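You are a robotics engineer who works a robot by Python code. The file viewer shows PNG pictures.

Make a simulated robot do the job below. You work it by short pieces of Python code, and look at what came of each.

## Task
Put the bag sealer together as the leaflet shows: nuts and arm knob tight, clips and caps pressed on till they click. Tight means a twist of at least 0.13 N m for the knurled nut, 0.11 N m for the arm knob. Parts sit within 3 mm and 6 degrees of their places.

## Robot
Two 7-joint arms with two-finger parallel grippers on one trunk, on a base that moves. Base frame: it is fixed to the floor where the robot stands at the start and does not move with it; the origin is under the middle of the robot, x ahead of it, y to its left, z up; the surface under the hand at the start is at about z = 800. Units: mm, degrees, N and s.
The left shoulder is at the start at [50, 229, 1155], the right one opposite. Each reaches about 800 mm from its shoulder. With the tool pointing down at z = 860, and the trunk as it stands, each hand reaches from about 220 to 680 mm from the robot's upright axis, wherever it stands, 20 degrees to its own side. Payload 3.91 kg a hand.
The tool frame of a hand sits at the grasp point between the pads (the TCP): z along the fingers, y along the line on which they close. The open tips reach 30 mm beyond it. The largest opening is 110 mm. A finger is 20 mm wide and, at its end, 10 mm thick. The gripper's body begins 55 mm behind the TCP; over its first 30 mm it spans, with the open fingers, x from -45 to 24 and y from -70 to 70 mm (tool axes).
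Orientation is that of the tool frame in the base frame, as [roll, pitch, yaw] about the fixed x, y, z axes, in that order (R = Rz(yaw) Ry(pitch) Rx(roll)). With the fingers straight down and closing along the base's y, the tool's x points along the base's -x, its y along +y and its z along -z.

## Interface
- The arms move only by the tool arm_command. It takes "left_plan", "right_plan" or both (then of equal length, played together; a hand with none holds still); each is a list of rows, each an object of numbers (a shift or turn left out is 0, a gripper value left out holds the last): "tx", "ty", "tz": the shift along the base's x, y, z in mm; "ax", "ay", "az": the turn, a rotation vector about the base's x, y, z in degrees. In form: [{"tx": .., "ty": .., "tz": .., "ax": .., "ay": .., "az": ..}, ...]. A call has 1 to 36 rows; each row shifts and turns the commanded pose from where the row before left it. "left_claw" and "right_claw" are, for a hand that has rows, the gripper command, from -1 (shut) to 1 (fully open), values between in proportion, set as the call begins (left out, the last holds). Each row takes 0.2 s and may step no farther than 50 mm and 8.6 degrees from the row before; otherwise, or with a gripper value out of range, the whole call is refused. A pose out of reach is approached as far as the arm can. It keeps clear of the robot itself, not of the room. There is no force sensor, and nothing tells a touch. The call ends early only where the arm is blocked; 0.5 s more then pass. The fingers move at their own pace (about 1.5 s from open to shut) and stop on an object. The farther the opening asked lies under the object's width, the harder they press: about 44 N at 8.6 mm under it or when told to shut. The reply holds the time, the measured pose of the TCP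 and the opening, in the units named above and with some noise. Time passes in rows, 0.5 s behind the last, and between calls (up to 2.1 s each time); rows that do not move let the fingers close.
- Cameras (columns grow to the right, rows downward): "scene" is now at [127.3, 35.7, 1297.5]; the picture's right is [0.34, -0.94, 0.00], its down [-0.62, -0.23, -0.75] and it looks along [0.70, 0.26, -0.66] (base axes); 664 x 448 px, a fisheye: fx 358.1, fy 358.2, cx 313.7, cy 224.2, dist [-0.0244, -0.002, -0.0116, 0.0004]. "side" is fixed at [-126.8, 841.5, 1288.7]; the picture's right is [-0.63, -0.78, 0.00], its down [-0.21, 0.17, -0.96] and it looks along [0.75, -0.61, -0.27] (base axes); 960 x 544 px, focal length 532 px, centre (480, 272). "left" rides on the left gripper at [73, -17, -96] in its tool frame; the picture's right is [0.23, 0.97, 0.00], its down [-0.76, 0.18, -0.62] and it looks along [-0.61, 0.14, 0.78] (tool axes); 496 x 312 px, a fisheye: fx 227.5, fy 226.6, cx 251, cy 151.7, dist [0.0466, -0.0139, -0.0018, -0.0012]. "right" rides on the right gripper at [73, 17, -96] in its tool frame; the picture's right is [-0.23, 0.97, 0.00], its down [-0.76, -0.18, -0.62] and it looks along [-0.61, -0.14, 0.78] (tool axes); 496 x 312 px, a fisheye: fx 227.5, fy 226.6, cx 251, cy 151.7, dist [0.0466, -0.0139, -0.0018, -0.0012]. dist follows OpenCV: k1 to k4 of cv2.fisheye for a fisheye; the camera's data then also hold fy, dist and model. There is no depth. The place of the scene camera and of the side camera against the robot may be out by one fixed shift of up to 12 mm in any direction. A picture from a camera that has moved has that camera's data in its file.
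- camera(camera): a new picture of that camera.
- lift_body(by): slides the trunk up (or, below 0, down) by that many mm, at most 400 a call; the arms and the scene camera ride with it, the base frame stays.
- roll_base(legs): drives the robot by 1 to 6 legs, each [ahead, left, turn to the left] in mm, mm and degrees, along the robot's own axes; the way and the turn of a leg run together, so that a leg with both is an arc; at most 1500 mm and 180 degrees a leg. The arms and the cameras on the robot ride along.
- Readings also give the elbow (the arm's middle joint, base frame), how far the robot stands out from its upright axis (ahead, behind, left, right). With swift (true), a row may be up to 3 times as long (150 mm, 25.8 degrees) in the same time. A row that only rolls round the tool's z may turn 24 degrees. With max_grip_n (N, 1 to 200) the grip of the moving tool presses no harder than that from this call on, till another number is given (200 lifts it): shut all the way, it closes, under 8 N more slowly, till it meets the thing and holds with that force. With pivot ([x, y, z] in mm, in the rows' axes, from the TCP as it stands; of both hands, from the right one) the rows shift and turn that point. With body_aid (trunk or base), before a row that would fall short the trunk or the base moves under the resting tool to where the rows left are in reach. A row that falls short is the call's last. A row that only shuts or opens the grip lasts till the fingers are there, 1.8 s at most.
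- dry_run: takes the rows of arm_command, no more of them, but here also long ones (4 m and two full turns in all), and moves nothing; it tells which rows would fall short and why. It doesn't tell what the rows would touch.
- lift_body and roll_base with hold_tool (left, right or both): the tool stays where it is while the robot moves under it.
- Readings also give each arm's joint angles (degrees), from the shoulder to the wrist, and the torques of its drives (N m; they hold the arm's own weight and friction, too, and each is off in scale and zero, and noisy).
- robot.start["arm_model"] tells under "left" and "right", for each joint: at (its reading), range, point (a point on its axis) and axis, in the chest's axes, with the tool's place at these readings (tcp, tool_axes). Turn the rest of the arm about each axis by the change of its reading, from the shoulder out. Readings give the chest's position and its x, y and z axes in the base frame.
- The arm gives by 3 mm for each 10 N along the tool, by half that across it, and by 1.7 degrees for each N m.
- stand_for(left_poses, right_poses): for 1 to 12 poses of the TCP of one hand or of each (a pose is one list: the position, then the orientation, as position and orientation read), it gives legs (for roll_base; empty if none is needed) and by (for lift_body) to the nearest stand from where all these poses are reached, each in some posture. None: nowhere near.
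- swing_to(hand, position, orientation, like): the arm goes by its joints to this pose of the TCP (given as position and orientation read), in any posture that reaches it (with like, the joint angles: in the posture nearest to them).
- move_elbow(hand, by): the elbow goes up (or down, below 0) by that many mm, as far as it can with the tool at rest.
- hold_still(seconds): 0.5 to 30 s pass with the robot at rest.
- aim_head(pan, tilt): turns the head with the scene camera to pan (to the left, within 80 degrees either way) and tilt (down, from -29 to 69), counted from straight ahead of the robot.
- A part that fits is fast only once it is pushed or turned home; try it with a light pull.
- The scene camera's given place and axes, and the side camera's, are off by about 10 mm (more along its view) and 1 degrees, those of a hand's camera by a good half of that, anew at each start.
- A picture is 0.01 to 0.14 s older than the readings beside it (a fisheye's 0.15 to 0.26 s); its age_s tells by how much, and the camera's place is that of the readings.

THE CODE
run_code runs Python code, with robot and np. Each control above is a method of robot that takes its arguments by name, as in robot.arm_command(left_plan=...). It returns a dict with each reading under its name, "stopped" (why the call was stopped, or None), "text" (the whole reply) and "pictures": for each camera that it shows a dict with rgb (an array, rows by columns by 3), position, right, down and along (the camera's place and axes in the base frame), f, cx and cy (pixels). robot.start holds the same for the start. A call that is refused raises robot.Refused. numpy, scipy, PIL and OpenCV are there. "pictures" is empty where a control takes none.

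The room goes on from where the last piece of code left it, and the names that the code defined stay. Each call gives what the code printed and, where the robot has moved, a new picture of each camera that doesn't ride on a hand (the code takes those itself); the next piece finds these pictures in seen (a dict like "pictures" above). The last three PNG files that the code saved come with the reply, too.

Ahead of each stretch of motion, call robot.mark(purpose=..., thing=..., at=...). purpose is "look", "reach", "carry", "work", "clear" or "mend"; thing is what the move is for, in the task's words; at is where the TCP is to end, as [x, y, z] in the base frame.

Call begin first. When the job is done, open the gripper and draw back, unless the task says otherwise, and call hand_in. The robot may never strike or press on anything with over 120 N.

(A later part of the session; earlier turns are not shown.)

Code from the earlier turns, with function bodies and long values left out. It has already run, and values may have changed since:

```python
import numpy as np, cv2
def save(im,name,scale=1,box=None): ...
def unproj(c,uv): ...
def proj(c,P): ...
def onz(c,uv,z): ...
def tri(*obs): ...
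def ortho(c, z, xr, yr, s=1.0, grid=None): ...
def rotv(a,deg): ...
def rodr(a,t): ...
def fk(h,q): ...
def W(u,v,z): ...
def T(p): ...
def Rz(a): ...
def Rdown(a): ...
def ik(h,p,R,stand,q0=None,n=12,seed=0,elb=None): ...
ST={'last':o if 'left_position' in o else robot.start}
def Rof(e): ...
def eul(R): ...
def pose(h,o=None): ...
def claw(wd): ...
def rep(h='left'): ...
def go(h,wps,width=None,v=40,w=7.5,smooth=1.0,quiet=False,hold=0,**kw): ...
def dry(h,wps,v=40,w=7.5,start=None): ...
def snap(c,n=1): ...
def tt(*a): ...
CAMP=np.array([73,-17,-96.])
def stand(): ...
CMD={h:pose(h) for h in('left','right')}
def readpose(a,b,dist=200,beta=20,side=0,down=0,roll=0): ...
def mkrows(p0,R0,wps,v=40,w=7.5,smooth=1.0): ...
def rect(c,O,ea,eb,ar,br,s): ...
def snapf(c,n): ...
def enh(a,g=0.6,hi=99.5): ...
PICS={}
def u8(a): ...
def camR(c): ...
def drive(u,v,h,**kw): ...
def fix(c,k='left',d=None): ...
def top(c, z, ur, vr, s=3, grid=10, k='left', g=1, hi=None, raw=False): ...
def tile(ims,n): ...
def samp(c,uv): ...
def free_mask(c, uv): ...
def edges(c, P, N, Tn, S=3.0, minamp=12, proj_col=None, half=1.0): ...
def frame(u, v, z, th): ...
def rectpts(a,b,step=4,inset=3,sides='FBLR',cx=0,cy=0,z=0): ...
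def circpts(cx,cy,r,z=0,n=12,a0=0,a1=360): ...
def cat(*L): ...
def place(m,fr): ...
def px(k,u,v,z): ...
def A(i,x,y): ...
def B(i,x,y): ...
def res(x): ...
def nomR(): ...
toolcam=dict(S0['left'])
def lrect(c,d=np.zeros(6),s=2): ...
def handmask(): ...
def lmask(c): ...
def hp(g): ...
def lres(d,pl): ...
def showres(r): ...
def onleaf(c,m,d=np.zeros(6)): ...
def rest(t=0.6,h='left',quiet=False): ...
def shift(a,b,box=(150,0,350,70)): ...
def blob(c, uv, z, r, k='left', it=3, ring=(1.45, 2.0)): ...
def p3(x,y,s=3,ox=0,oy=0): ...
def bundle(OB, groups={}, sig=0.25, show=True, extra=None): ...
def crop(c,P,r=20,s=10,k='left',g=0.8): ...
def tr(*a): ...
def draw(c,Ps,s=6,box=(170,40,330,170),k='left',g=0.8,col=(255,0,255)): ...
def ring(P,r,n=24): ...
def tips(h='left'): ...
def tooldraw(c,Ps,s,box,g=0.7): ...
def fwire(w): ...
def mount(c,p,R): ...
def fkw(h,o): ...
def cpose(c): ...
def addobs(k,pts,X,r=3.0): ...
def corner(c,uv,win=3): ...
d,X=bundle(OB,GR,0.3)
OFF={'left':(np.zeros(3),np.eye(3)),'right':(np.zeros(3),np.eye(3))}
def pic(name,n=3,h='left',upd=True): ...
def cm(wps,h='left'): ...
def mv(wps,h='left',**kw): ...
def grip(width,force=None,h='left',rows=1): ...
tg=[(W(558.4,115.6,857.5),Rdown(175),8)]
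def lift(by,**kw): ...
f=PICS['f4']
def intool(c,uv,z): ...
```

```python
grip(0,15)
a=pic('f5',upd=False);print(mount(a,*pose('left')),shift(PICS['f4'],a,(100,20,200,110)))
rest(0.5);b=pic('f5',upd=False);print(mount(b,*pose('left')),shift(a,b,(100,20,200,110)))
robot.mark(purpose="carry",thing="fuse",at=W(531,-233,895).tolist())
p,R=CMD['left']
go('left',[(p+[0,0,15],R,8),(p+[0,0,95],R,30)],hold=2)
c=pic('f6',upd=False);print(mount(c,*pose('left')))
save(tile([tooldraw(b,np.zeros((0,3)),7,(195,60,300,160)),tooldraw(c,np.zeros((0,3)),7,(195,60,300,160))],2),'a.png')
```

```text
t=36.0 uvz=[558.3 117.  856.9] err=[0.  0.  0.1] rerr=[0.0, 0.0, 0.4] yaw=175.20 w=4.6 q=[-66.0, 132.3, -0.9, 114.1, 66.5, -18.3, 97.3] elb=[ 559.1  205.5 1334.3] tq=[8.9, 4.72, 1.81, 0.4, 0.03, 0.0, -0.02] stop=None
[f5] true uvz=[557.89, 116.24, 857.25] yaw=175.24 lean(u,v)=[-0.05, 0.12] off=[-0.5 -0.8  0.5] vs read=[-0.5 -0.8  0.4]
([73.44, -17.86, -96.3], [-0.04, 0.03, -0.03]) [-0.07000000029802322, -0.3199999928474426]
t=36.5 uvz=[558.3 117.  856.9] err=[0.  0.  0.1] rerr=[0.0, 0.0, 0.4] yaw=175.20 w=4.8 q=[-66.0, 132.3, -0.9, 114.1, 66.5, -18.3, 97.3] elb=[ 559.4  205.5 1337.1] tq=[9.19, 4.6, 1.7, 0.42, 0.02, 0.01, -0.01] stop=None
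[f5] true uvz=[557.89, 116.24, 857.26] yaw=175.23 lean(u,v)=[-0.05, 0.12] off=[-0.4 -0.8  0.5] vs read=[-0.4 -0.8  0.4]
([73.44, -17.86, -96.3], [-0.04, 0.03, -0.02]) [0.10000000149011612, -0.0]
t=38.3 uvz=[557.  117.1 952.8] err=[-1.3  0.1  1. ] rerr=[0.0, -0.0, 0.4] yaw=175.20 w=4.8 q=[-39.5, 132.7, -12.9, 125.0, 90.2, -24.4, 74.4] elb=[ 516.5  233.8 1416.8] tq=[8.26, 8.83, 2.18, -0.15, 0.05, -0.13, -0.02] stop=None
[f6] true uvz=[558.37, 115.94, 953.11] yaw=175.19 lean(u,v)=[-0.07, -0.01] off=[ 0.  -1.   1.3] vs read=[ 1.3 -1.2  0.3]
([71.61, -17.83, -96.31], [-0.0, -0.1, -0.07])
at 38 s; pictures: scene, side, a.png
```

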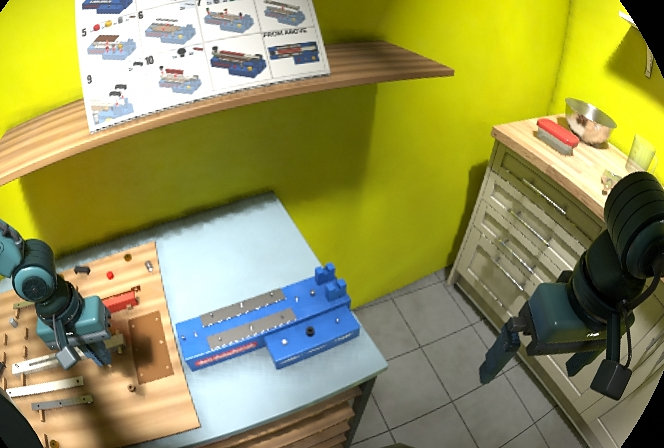

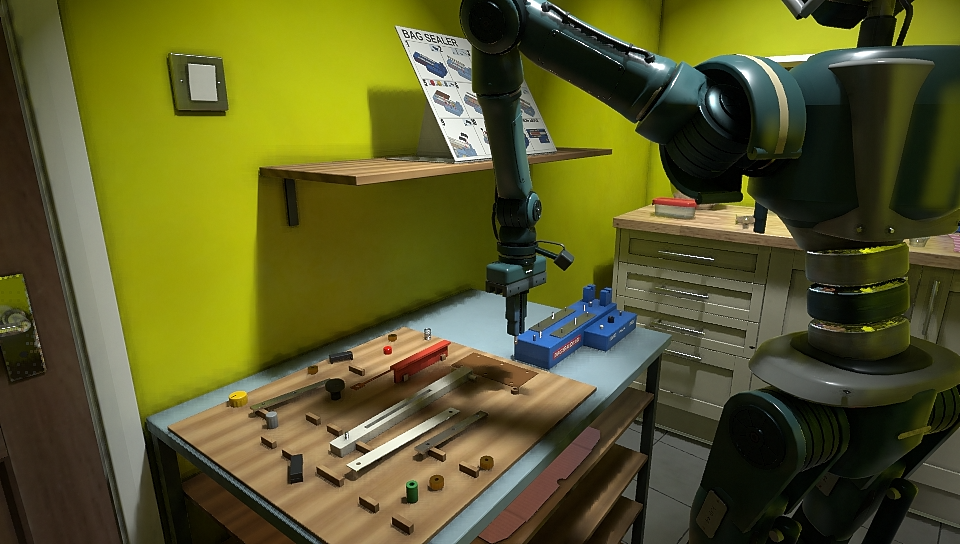

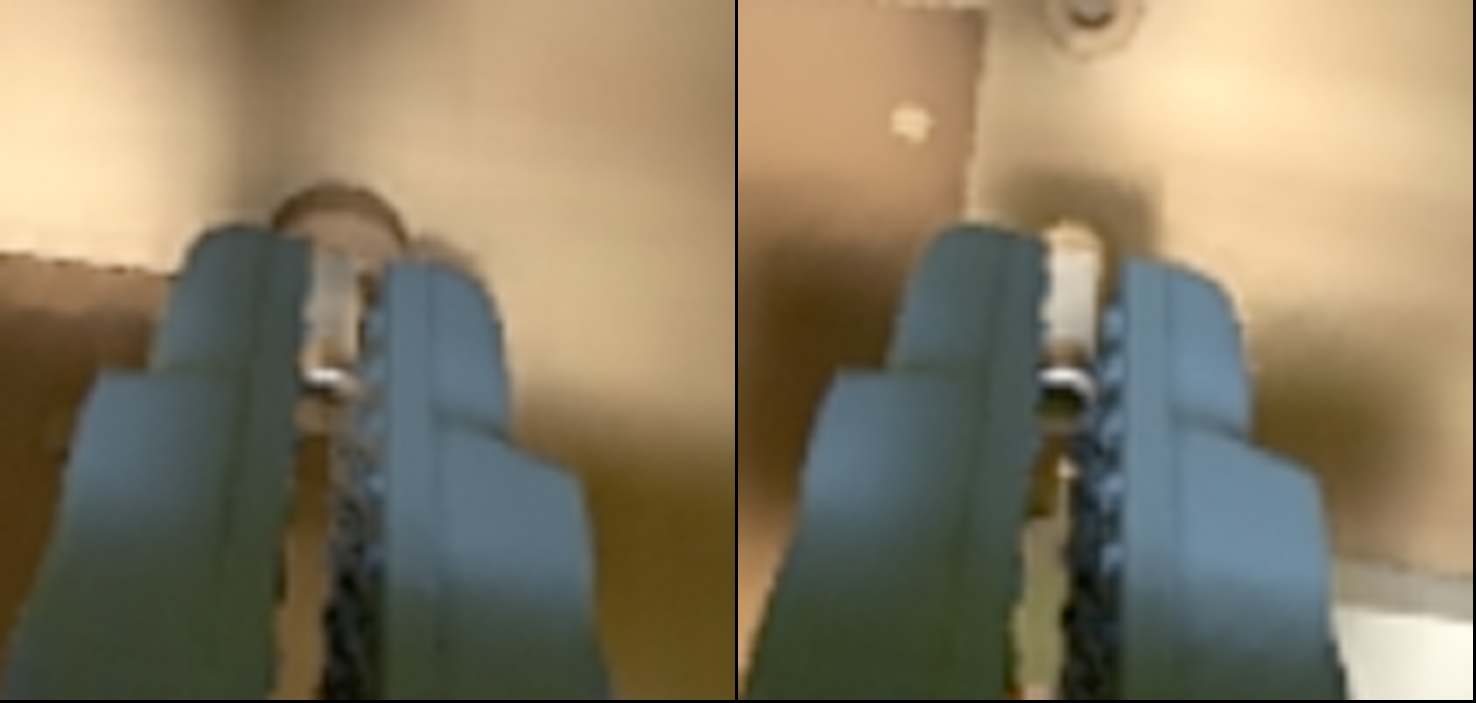

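```python
def qnow(h='left'): return np.array(ST['last'][h+'_joint angles'])
def simswing(q1,h='left',tip=30):
    st=stand();Rc=Rz(st[3]);q0=qnow(h)
    for t in np.linspace(0,1,11):
        p,R,pts=fk(h,q0+(q1-q0)*t);f_=lambda a:T(Rc@a+st[:3])
        print(round(t,1),'tip',f_(p+R[:,2]*tip).round(0),'lean',round(np.degrees(np.arccos(-R[2,2]))),'wrist',f_(pts[5]).round(0),'elbow',f_(pts[3]).round(0))
pT,RT=W(528,-228,935),Rdown(165)
r=ik('left',pT,RT,stand(),q0=np.array([69,27,-91,92,71,-80,69.]),n=1,elb=1150);qT=r[0][0];print(qT)
simswing(qT,tip=52)
```

```text
[ 65.2  24.8 -82.8  90.3  67.6 -86.6  82.6]
0.0 tip [558. 118. 901.] lean 0 wrist [ 558.  117. 1143.] elbow [ 515.  234. 1417.]
0.1 tip [586. 152. 904.] lean 3 wrist [ 574.  155. 1146.] elbow [ 490.  294. 1399.]
0.2 tip [594. 172. 891.] lean 4 wrist [ 581.  181. 1132.] elbow [ 468.  339. 1362.]
0.3 tip [589. 169. 866.] lean 5 wrist [ 585.  189. 1107.] elbow [ 453.  366. 1312.]
0.4 tip [579. 141. 837.] lean 8 wrist [ 588.  173. 1077.] elbow [ 449.  372. 1255.]
0.5 tip [567.  90. 813.] lean 12 wrist [ 592.  135. 1050.] elbow [ 456.  357. 1200.]
0.6 tip [554.  25. 800.] lean 15 wrist [ 595.   75. 1034.] elbow [ 472.  322. 1154.]
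0.7 tip [543. -46. 802.] lean 17 wrist [ 594.    2. 1034.] elbow [ 495.  271. 1123.]
0.8 tip [ 534. -114.  817.] lean 15 wrist [ 584.  -78. 1051.] elbow [ 519.  209. 1112.]
0.9 tip [ 528. -176.  845.] lean 9 wrist [ 563. -157. 1084.] elbow [ 539.  140. 1122.]
code37:7: RuntimeWarning: invalid value encountered in arccos
  print(round(t,1),'tip',f_(p+R[:,2]*tip).round(0),'lean',round(np.degrees(np.arccos(-R[2,2]))),'wrist',f_(pts[5]).round(0),'elbow',f_(pts[3]).round(0))
Traceback (most recent call last):
  File "code37", line 10, in <module>
    simswing(qT,tip=52)
    ~~~~~~~~^^^^^^^^^^^
  File "code37", line 7, in simswing
    print(round(t,1),'tip',f_(p+R[:,2]*tip).round(0),'lean',round(np.degrees(np.arccos(-R[2,2]))),'wrist',f_(pts[5]).round(0),'elbow',f_(pts[3]).round(0))
                                                            ~~~~~^^^^^^^^^^^^^^^^^^^^^^^^^^^^^^^^
ValueError: cannot convert float NaN to integer
at 38 s; pictures: none, as the robot has not moved
```

```python
def swingpath(q1,h='left',tip=30):
    st=stand();Rc=Rz(st[3]);q0=qnow(h);o=[]
    for t in np.linspace(0,1,21):
        p,R,pts=fk(h,q0+(q1-q0)*t);o.append([T(Rc@a+st[:3]) for a in(p+R[:,2]*tip,pts[5],pts[3])])
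    return np.array(o)
best=[]
for v_ in(80,20,-40):
  for z_ in(960,1000):
    for elb in(1130,1170,1210):
        r=ik('left',W(545,v_,z_),Rdown(170),stand(),q0=np.array([20,60,-30,110,70,-80,60.]),n=1,elb=elb)
        if r:
            P=swingpath(r[0][0],tip=52);i=P[:,0,2].argmin()
            print(v_,z_,elb,r[0][0].round(0),'low tip',P[i,0].round(0),'max u',P[:,:,0].max(0).round(0))
```

```text
80 960 1130 [ -7.  64.  -5. 128.  62. -95.  59.] low tip [550. 120. 900.] max u [558. 558. 515.]
80 960 1170 [ -4.  72. -13. 128.  66. -88.  63.] low tip [558. 118. 901.] max u [558. 558. 515.]
80 960 1210 [  9.  80. -31. 128.  69. -80.  66.] low tip [558. 118. 901.] max u [562. 559. 515.]
80 1000 1130 [  -5.   64.    0.  130.   66. -103.   59.] low tip [558. 118. 901.] max u [558. 558. 515.]
80 1000 1170 [ -4.  72.  -5. 130.  70. -95.  63.] low tip [558. 118. 901.] max u [558. 558. 515.]
80 1000 1210 [  1.  80. -14. 130.  74. -87.  65.] low tip [558. 118. 901.] max u [558. 558. 515.]
20 960 1130 [ 19.  62. -33. 125.  62. -96.  69.] low tip [548. 104. 891.] max u [563. 560. 515.]
20 960 1170 [ 32.  68. -50. 125.  66. -88.  72.] low tip [545.  96. 891.] max u [568. 561. 515.]
20 960 1210 [ 52.  72. -73. 125.  70. -81.  75.] low tip [539.  95. 889.] max u [572. 562. 515.]
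20 1000 1130 [  21.   61.  -27.  127.   66. -103.   70.] low tip [558. 118. 901.] max u [562. 560. 515.]
20 1000 1170 [ 32.  68. -41. 127.  71. -95.  73.] low tip [558. 118. 901.] max u [565. 561. 515.]
20 1000 1210 [ 49.  73. -62. 127.  74. -88.  75.] low tip [558. 118. 901.] max u [570. 562. 515.]
-40 960 1130 [ 38.  55. -53. 119.  63. -96.  76.] low tip [547.  79. 874.] max u [571. 564. 515.]
-40 960 1170 [ 52.  59. -69. 119.  68. -88.  80.] low tip [542.  75. 874.] max u [573. 565. 525.]
-40 960 1210 [ 67.  61. -87. 119.  72. -81.  83.] low tip [534.  63. 872.] max u [575. 565. 539.]
-40 1000 1130 [  39.   54.  -46.  122.   66. -103.   77.] low tip [550. 101. 897.] max u [569. 564. 515.]
-40 1000 1170 [ 51.  59. -61. 122.  71. -95.  80.] low tip [548. 101. 898.] max u [571. 565. 526.]
-40 1000 1210 [ 66.  62. -78. 122.  75. -88.  82.] low tip [543.  96. 897.] max u [574. 565. 537.]
at 38 s; pictures: none, as the robot has not moved
```

```python
def swing(p,R,like,h='left'):
    o=robot.swing_to(hand=h,position=[float(x) for x in p],orientation=eul(R),like=[float(x) for x in like]);ST['last']=o
    CMD[h]=pose(h);rep(h);return o
def ok(wps,h='left',v=40):
    rows,p,R=mkrows(*CMD[h],wps,v)
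    if len(rows)>36: rows,p,R=mkrows(*CMD[h],[x[:2] for x in wps],200,60,0)
    t=robot.dry_run(**{h+'_plan':rows})['text']
    if not t.startswith('every row is in reach'): raise RuntimeError(t)
    return True
def mv(wps,h='left',check=True,**kw):
    w=cm(wps,h)
    if check: ok(w,h)
    return go(h,w,**kw)
def pic(name,n=3,h='left',upd=True,q=False):
    c=snapf(h,n);c['w']=ST['last'].get(h+'_width');c['o']=ST['last'];PICS[name]=c
    if h=='left':
        p,R=cpose(c);pr,Rr=pose(h)
        c['given']=(c['position'].copy(),camR(c))
        # best guess: mean of the picture's pose and the TCP reading (less its usual offset)
        pm=(p+pr+W(0.3,-1.0,0.2))/2;c['position']=pm+R@CAMP
        if upd: OFF[h]=(pm-CMD[h][0],R@CMD[h][1].T)
        x=T(R[:,0])
        if not q: print(f"[{name}] uvz={T(pm).round(2).tolist()} yaw={np.degrees(np.arctan2(x[1],x[0])):.2f} lean(u,v)={(T(R[:,2])[:2]*57.3).round(2).tolist()} off={T(pm-CMD[h][0])} cam-read={T(p-pr)}")
    return c
swing(W(545,20,965),Rdown(170),[32,68,-50,125,66,-88,72])
OFF['left']=(np.zeros(3),np.eye(3))
mv([(W(535,-150,950),Rdown(170)),(W(528,-229,932),Rdown(170),25)],hold=3)
f=pic('u1');save(u8(f['rgb']),'a.png',3,(0,0,496,220))
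```

```text
t=41.2 uvz=[544.5  20.1 964.9] err=[0. 0. 0.] rerr=[0.0, 0.0, 0.0] yaw=170.20 w=4.8 q=[31.7, 68.5, -48.3, 124.8, 67.0, -88.9, 72.2] elb=[ 486.   314.3 1169.2] tq=[7.13, 9.36, 4.86, 3.13, 0.16, -0.05, -0.02] stop=None
t=43.7 uvz=[ 526.  -229.5  931.4] err=[-2.  -0.5 -0.6] rerr=[-0.23, -0.16, -0.2] yaw=169.80 w=4.8 q=[48.9, 19.9, -60.8, 90.1, 51.0, -99.8, 79.1] elb=[ 508.    69.1 1084.5] tq=[12.3, -0.2, 4.5, 4.27, 0.08, -0.05, -0.02] stop=None
[u1] uvz=[526.8, -230.48, 931.55] yaw=169.80 lean(u,v)=[0.17, -0.24] off=[-1.2 -1.5 -0.4] cam-read=[ 1.4 -0.9  0.1]
at 44 s; pictures: scene, side, a.png
```

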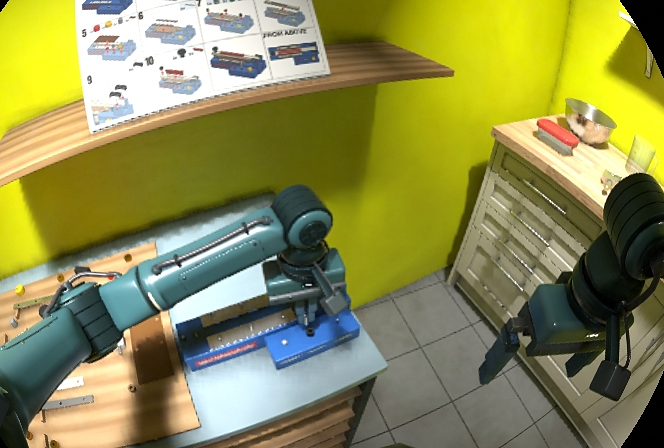

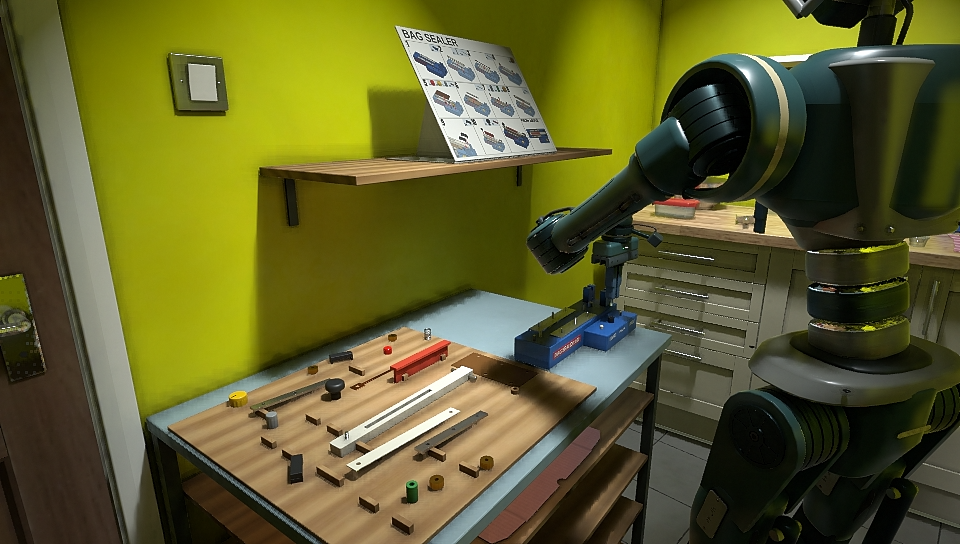

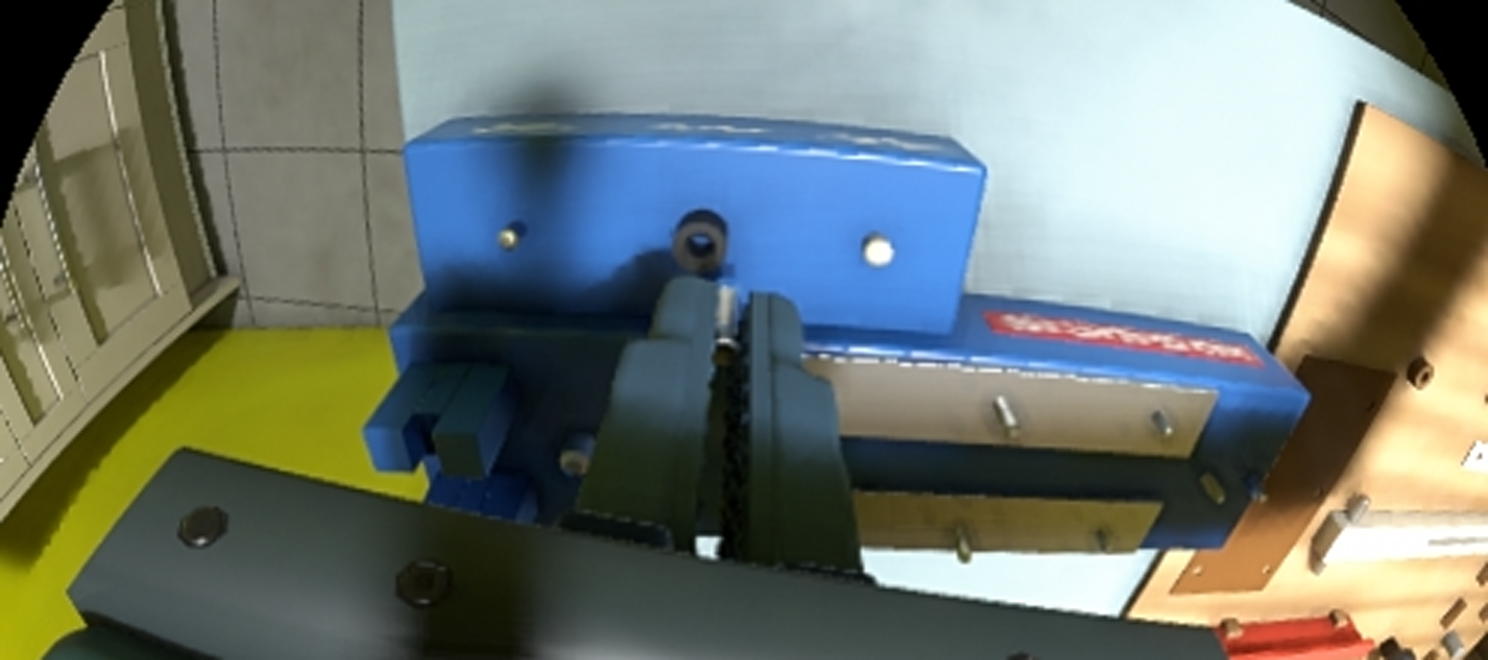

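```python
def opx(k,u,v,z): return proj(fix(PICS[k]),W(u,v,z))[0]
def fromtop(k,x,y,y0=0,z=859): return opx(k,690-(y-y0)/3,10-x/3,z)
feat=dict(sock=((732,447),(731,1019),(700,245)),lamp=((581,450),(576,1016),(878,252)),shaft=((884,451),None,(508,240)),peg2=((867,233),None,(574,464)),
          st1=((171,228),(171,813),(1220,496)),stF=((484,308),(488,896),(1012,428)),stB=((479,133),(486,723),(966,556)),pF1=((292,312),(293,899),(1167,428)),
          plL=((218,272),(219,849),(1190,456)),plF=((218,356),(219,934),(1217,391)),plB=((218,206),(219,782),(1162,503)))
BF={}
for n,(a,b,c) in feat.items():
    ob=[('u1',p3(*c)),('L1',fromtop('L1',*a))]+([('b1',fromtop('b1',*b,573))] if b else [])
    print(n,end=' ');BF[n]=tr(*ob)
save(draw(PICS['u1'],np.vstack([ring(BF['sock'],3.5),ring(BF['sock'],7)]),12,(200,55,290,130)),'a.png')
save(draw(PICS['u1'],[],10,(115,105,215,180),g=0.5),'b.png')
```

```text
sock [ 538.1 -241.3  847.3] [7.8, 5.4, 3.3]
lamp [ 538.  -190.8  843.6] [8.0, 5.3, 3.2]
shaft [ 539.7 -300.4  835.8] [5.4, 5.4]
peg2 [ 613.2 -282.8  849.9] [3.7, 3.7]
st1 [606.9 -45.1 863.2] [7.6, 4.9, 2.7]
stF [ 579.6 -145.6  867.3] [7.5, 4.6, 2.9]
stB [ 636.  -144.3  867.4] [6.7, 4.4, 2.4]
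pF1 [579.1 -85.1 862.2] [8.0, 5.5, 2.5]
plL [595.7 -62.  855. ] [8.1, 5.0, 3.3]
plF [567.5 -62.7 853.1] [7.7, 5.5, 2.6]
plB [618.9 -62.2 854.2] [7.1, 4.3, 2.9]
at 44 s; pictures: a.png, b.png
```

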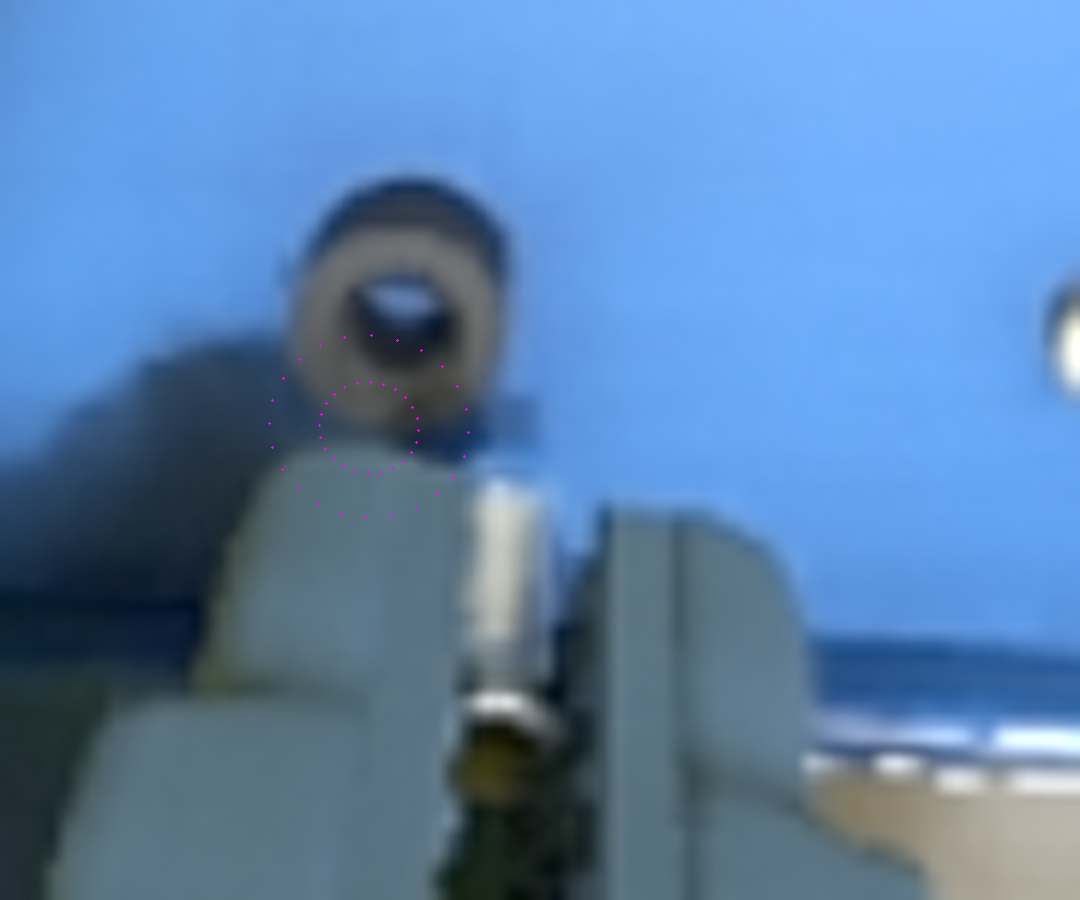

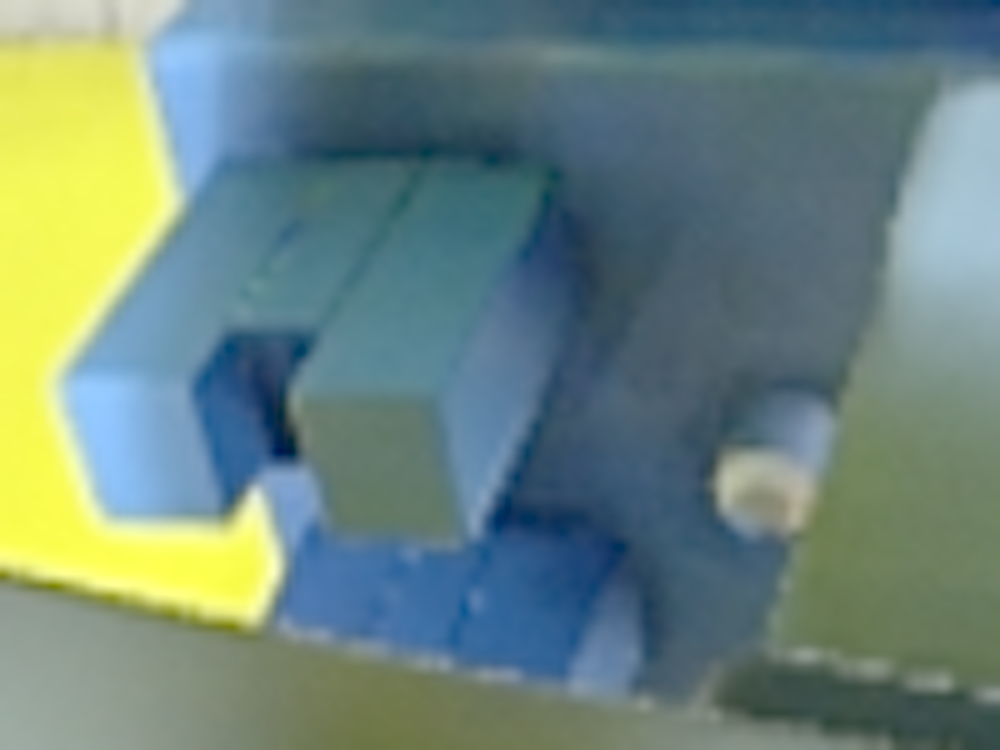

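```python
dold=np.array([4.23,5.42,8.26,-0.18,0.82,-0.38])
def fromtop(k,x,y,y0=0,z=859): return proj(fix(PICS[k],d=dold),W(680-(y-y0)/3,10-x/3,z))[0]
for n,(a,b,c) in feat.items():
    ob=[('u1',p3(*c)),('L1',fromtop('L1',*a))]+([('b1',fromtop('b1',*b,573))] if b else [])
    print(n,end=' ');BF[n]=tr(*ob)
m=p3(401,320,12,200,55)
for z in(846,848,850,852): print(z,T(onz(fix(PICS['u1']),m,z)))
def ztop(k,z,ur,vr,s=6,g=0.7): return top(PICS[k],z,ur,vr,s,10,g=g,hi=99.5)
save(tile([ztop('u1',848,(505,560),(-310,-165),8),ztop('L1',848,(505,560),(-310,-165),8)],1),'a.png')
```

```text
sock [ 529.9 -239.1  853. ] [2.0, 2.0, 1.0]
lamp [ 530.  -190.2  847.8] [1.7, 1.8, 0.8]
shaft [ 530.5 -294.   848. ] [1.0, 1.0]
peg2 [ 601.1 -277.9  860. ] [0.8, 0.8]
st1 [599.3 -46.1 864.2] [1.7, 1.8, 0.2]
stF [ 571.8 -146.1  869.8] [2.0, 1.7, 0.5]
stB [ 627.5 -144.9  869.6] [1.9, 1.8, 0.4]
pF1 [571.4 -86.  863.9] [2.0, 2.3, 0.4]
plL [587.8 -63.  856.4] [1.9, 1.8, 0.6]
plF [559.7 -63.6 854.9] [1.4, 2.1, 1.0]
plB [610.8 -63.3 855.5] [1.1, 1.4, 0.6]
846 [[ 530.4 -239.3  846. ]]
848 [[ 529.6 -239.2  848. ]]
850 [[ 528.8 -239.1  850. ]]
852 [[ 528.  -238.9  852. ]]
at 44 s; pictures: a.png
```

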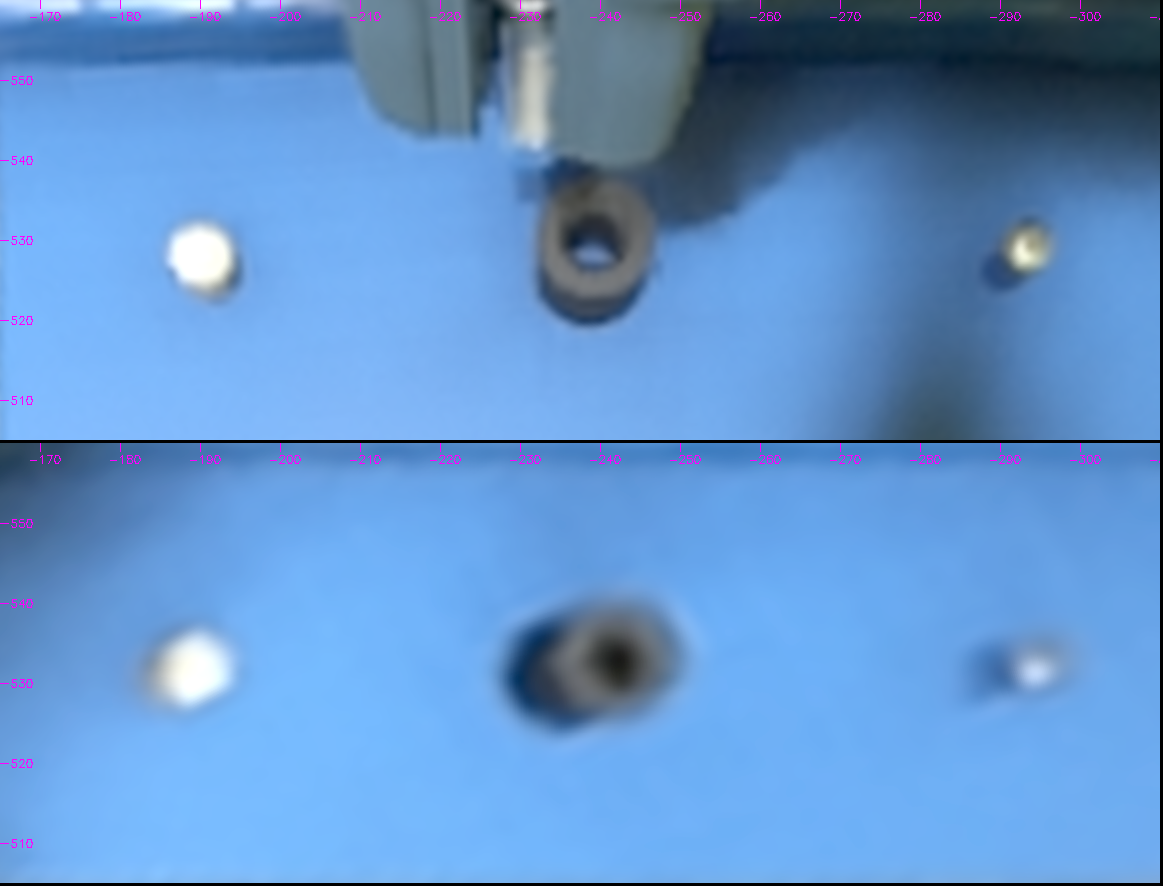

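```python
def repose(k):
    c=PICS[k]
    if 'given' not in c and 'o' in c:
        p,R=cpose(c);pr,_=pose('left',c['o']);c['given']=(c['position'].copy(),camR(c));c['position']=(p+pr+W(0.3,-1.0,0.2))/2+R@CAMP
for k in PICS: repose(k)
save(tile([ztop(k,853,(550,650),(-160,-5),4.5) for k in('u1','f1','f2','f3','f4','f6')],2),'a.png')
```

```text
at 44 s; pictures: a.png
```

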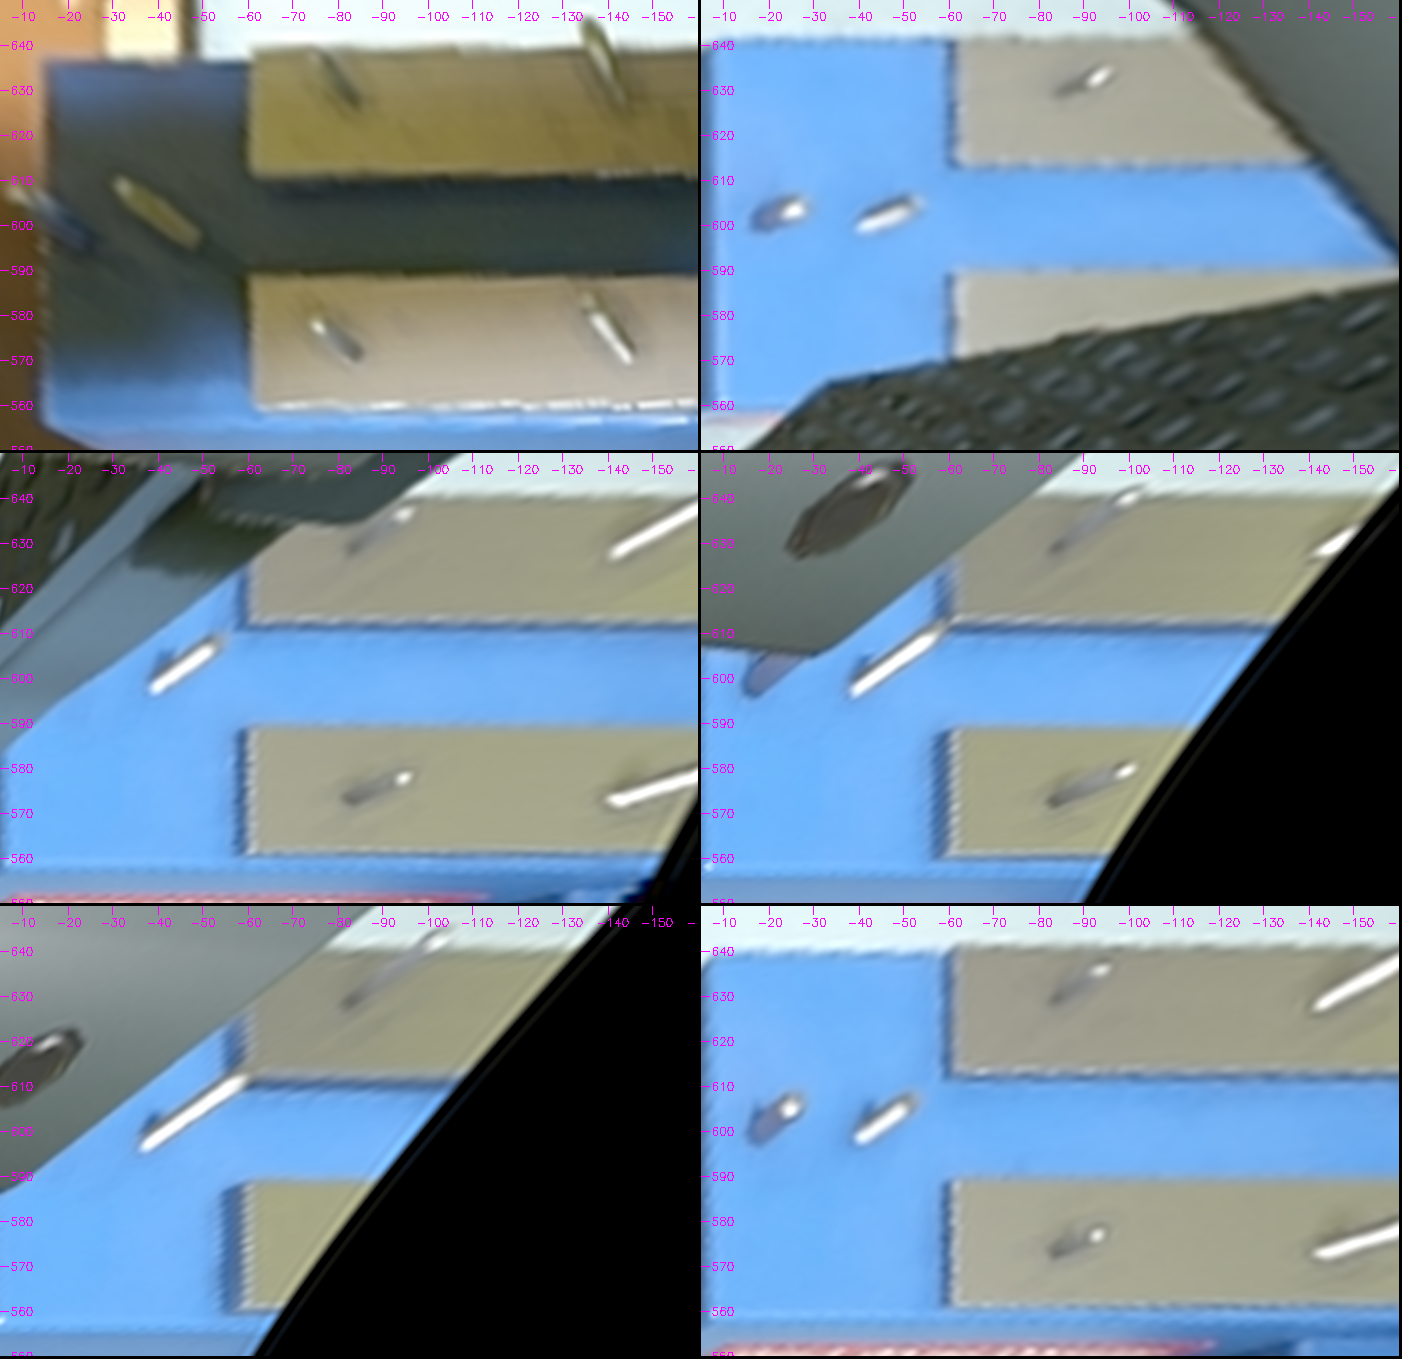

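```python
save(tile([ztop(k,853,(495,650),(-335,-5),4.5) for k in('L1','b1')],1),'a.png')
save(ztop('u1',853,(485,650),(-345,-5),4.5),'b.png')
for a,b in(((950,138),(985,168)),((455,118),(405,147))):
    P=onz(fix(PICS['u1']),p3(*a),800)[0];print(T(P))
    for z in(834,838,842):print('  ',T(onz(fix(PICS['u1']),p3(*b),z)))
```

```text
[ 502.8 -161.8  800. ]
   [[ 503.6 -159.9  834. ]]
   [[ 502.7 -161.4  838. ]]
   [[ 501.8 -162.8  842. ]]
[ 503.  -326.1  800. ]
   [[ 504.3 -328.6  834. ]]
   [[ 503.4 -326.5  838. ]]
   [[ 502.5 -324.4  842. ]]
at 44 s; pictures: a.png, b.png
```

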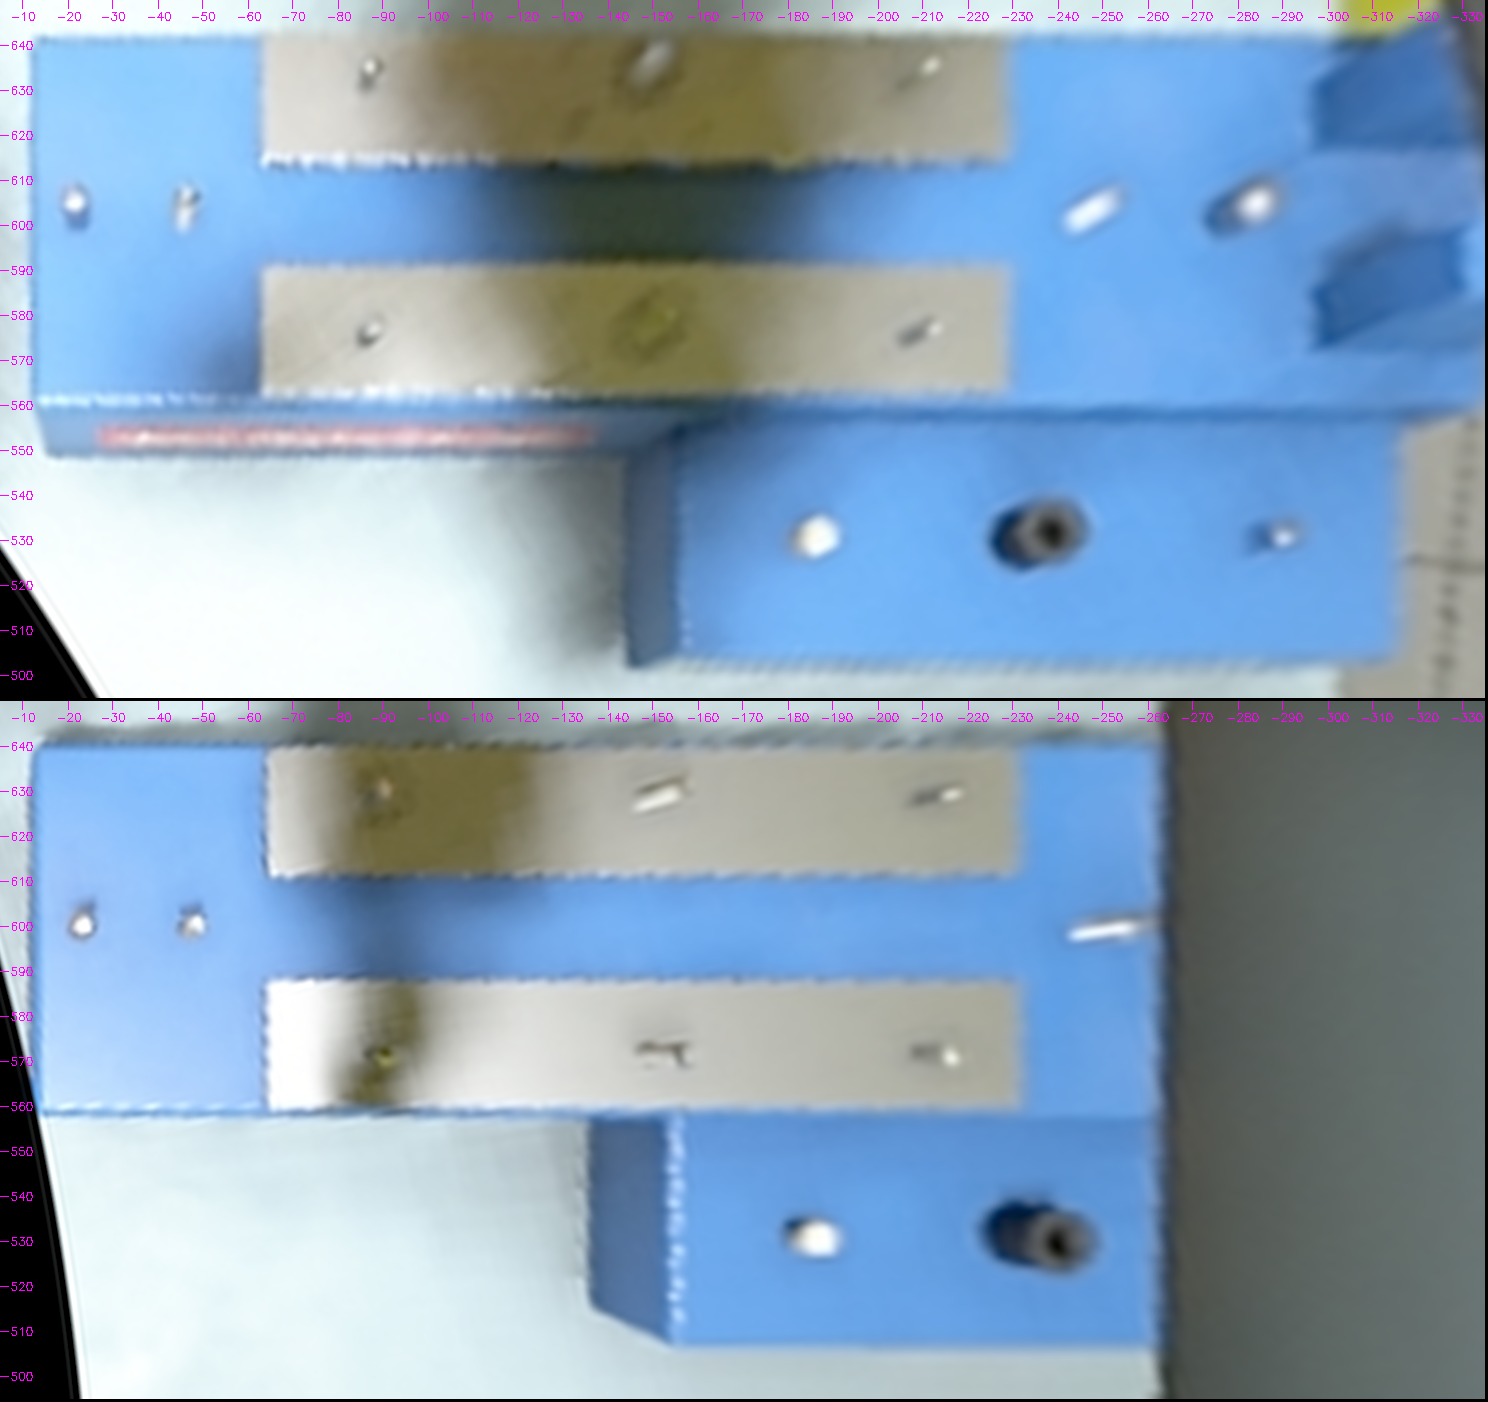

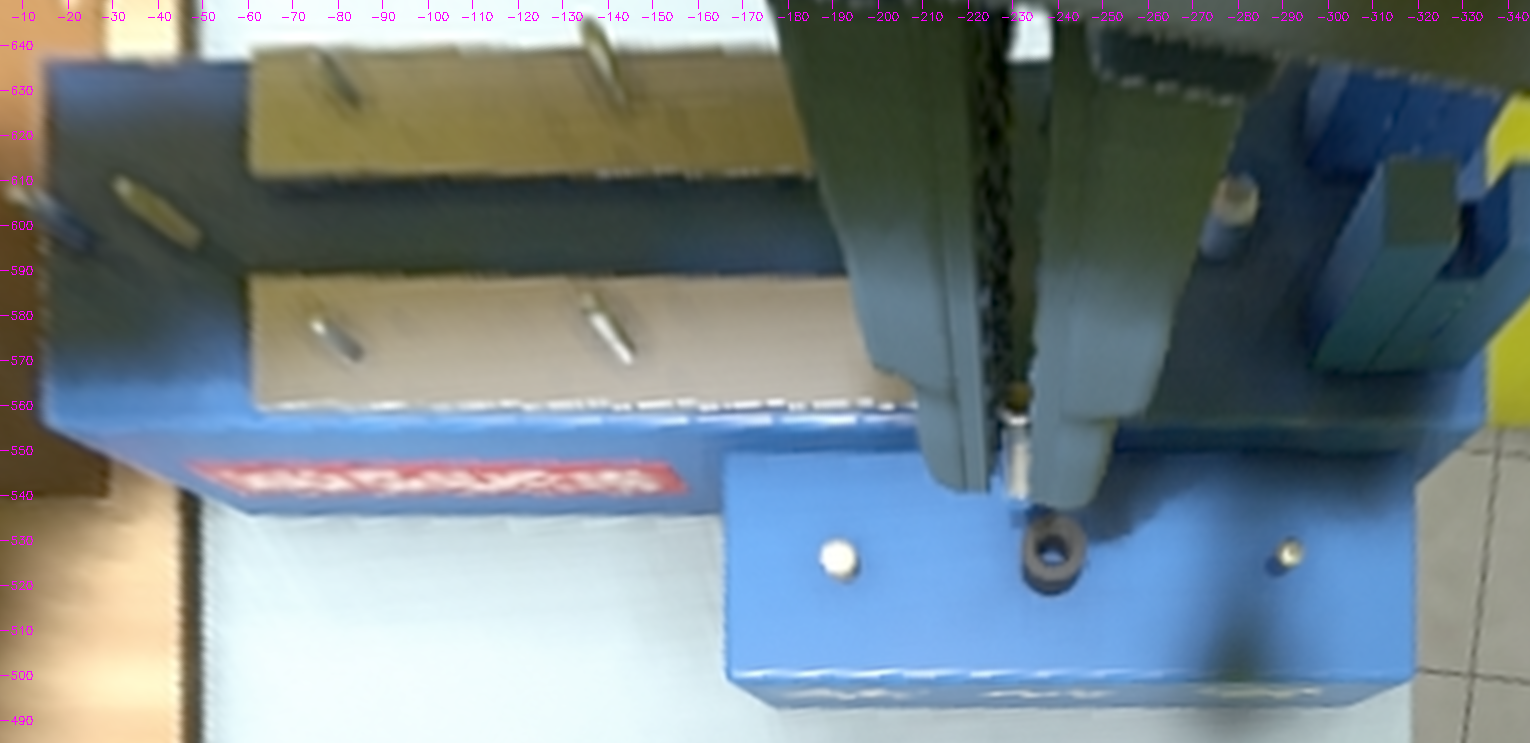

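```python
tc=fix(toolcam)
print(onz(tc,p3(333,222,7,195,60),51.3),onz(tc,p3(324,397,7,195,60),19.3))
sock=W(528.9,-239.0,850.5);R=Rdown(170);fb=np.array([1.0,0.1,51.3])
mv([(sock+[0,0,4]-R@fb,R,10)],hold=3)
f=pic('u2')
def tring(P,r,n=24): a=np.linspace(0,2*np.pi,n,endpoint=False);return np.array(P)+r*np.c_[np.cos(a),np.sin(a),0*a]
p,R=cpose(f)
save(tile([draw(f,np.vstack([ring(sock,3.7),ring(sock,7)]),12,(210,70,275,130)),tooldraw(f,np.vstack([tring(fb,3),tring(fb+[0,0,4],3.7),tring(fb+[0,0,4],7)]),12,(210,70,275,130))],2),'a.png')
```

```text
[[ 2.8 -0.6 51.3]] [[ 1.3 -0.  19.3]]
t=45.2 uvz=[ 530.8 -238.4  905.9] err=[-0.3 -0.6 -0.3] rerr=[-0.46, -0.23, -0.4] yaw=169.80 w=4.8 q=[48.6, 18.3, -63.1, 84.8, 49.9, -95.4, 77.6] elb=[ 502.8   58.8 1078.7] tq=[13.27, -0.49, 4.23, 4.23, 0.03, -0.01, 0.02] stop=None
[u2] uvz=[530.77, -239.47, 905.72] yaw=169.75 lean(u,v)=[0.12, -0.21] off=[-0.3 -1.7 -0.5] cam-read=[-0.4 -1.1 -0.6]
at 45 s; pictures: scene, side, a.png
```

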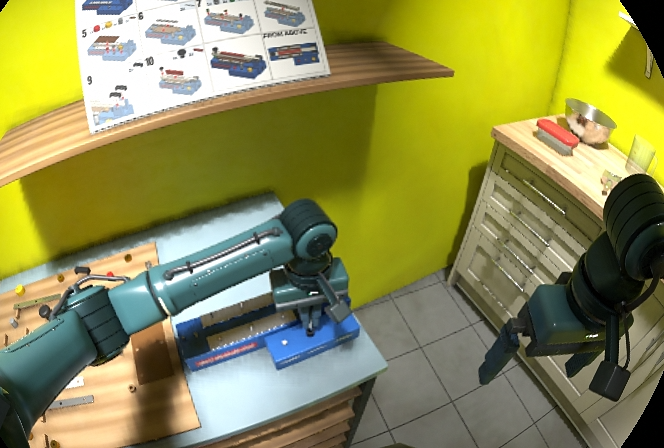

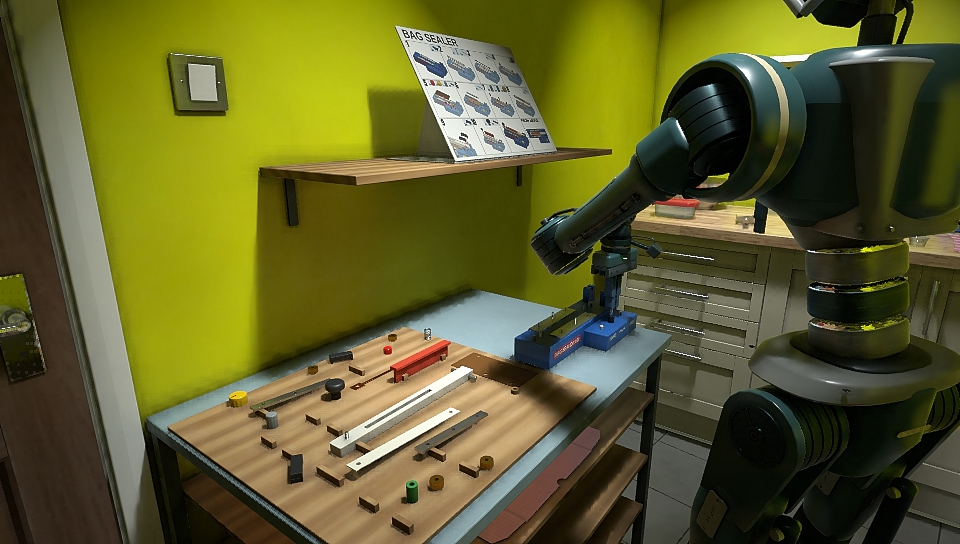

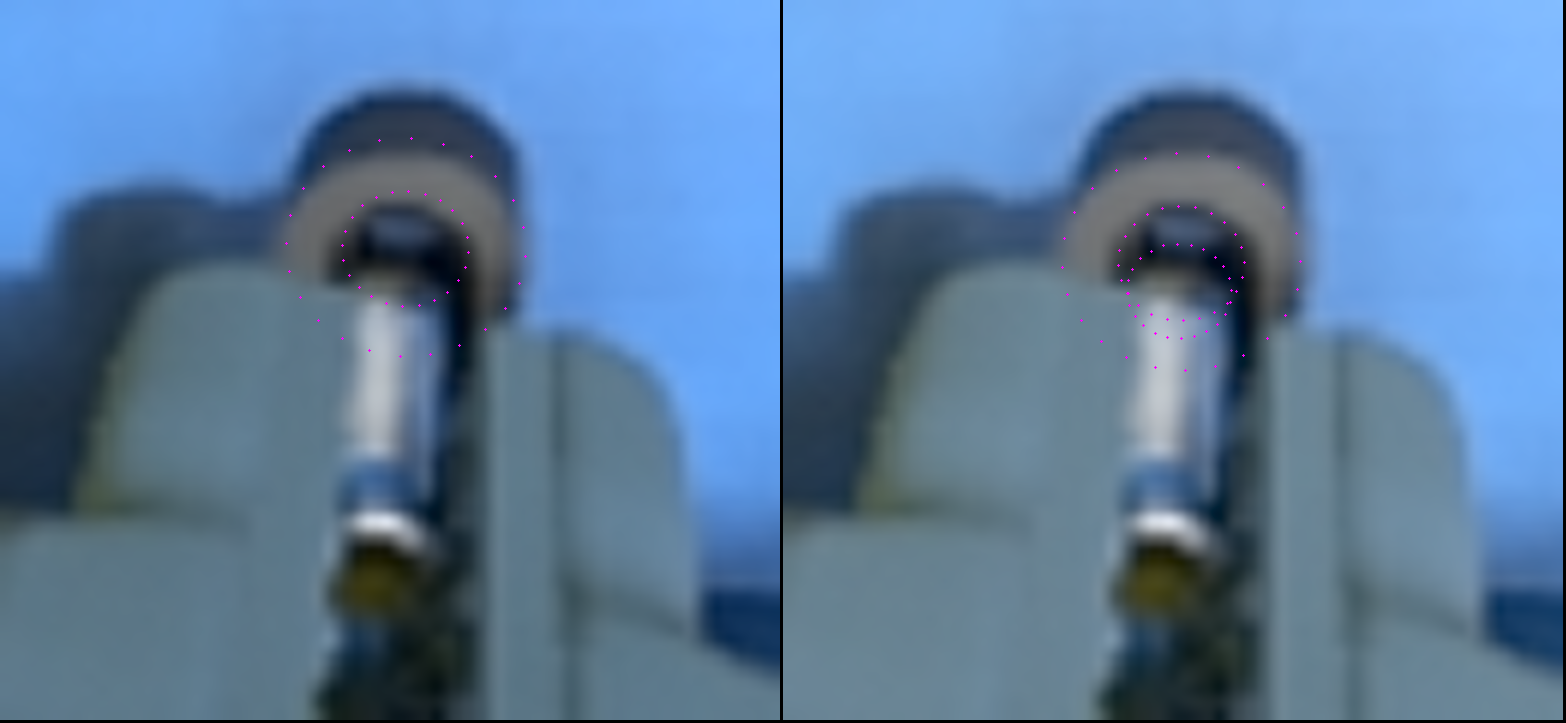

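```python
p,R=CMD['left']
go('left',[(p+R[:,0]*0.3+[0,0,-7],R,3),(p+R[:,0]*0.3+[0,0,-16.5],R,4)],hold=2)
f=pic('u3',upd=False)
save(tooldraw(f,np.zeros((0,3)),12,(205,70,280,140)),'a.png')
```

```text
t=46.9 uvz=[ 530.2 -238.8  889.7] err=[-0.6 -1.  -0. ] rerr=[-0.36, -0.25, -0.5] yaw=169.70 w=4.8 q=[47.6, 17.8, -63.7, 82.8, 49.0, -93.5, 76.8] elb=[ 499.2   60.5 1073.2] tq=[13.99, -1.25, 4.45, 4.27, -0.28, 0.44, -0.01] stop=None
[u3] uvz=[531.29, -239.56, 890.27] yaw=169.71 lean(u,v)=[0.18, -0.03] off=[ 0.5 -1.8  0.5] cam-read=[ 1.9 -0.6  0.9]
at 47 s; pictures: scene, side, a.png
```

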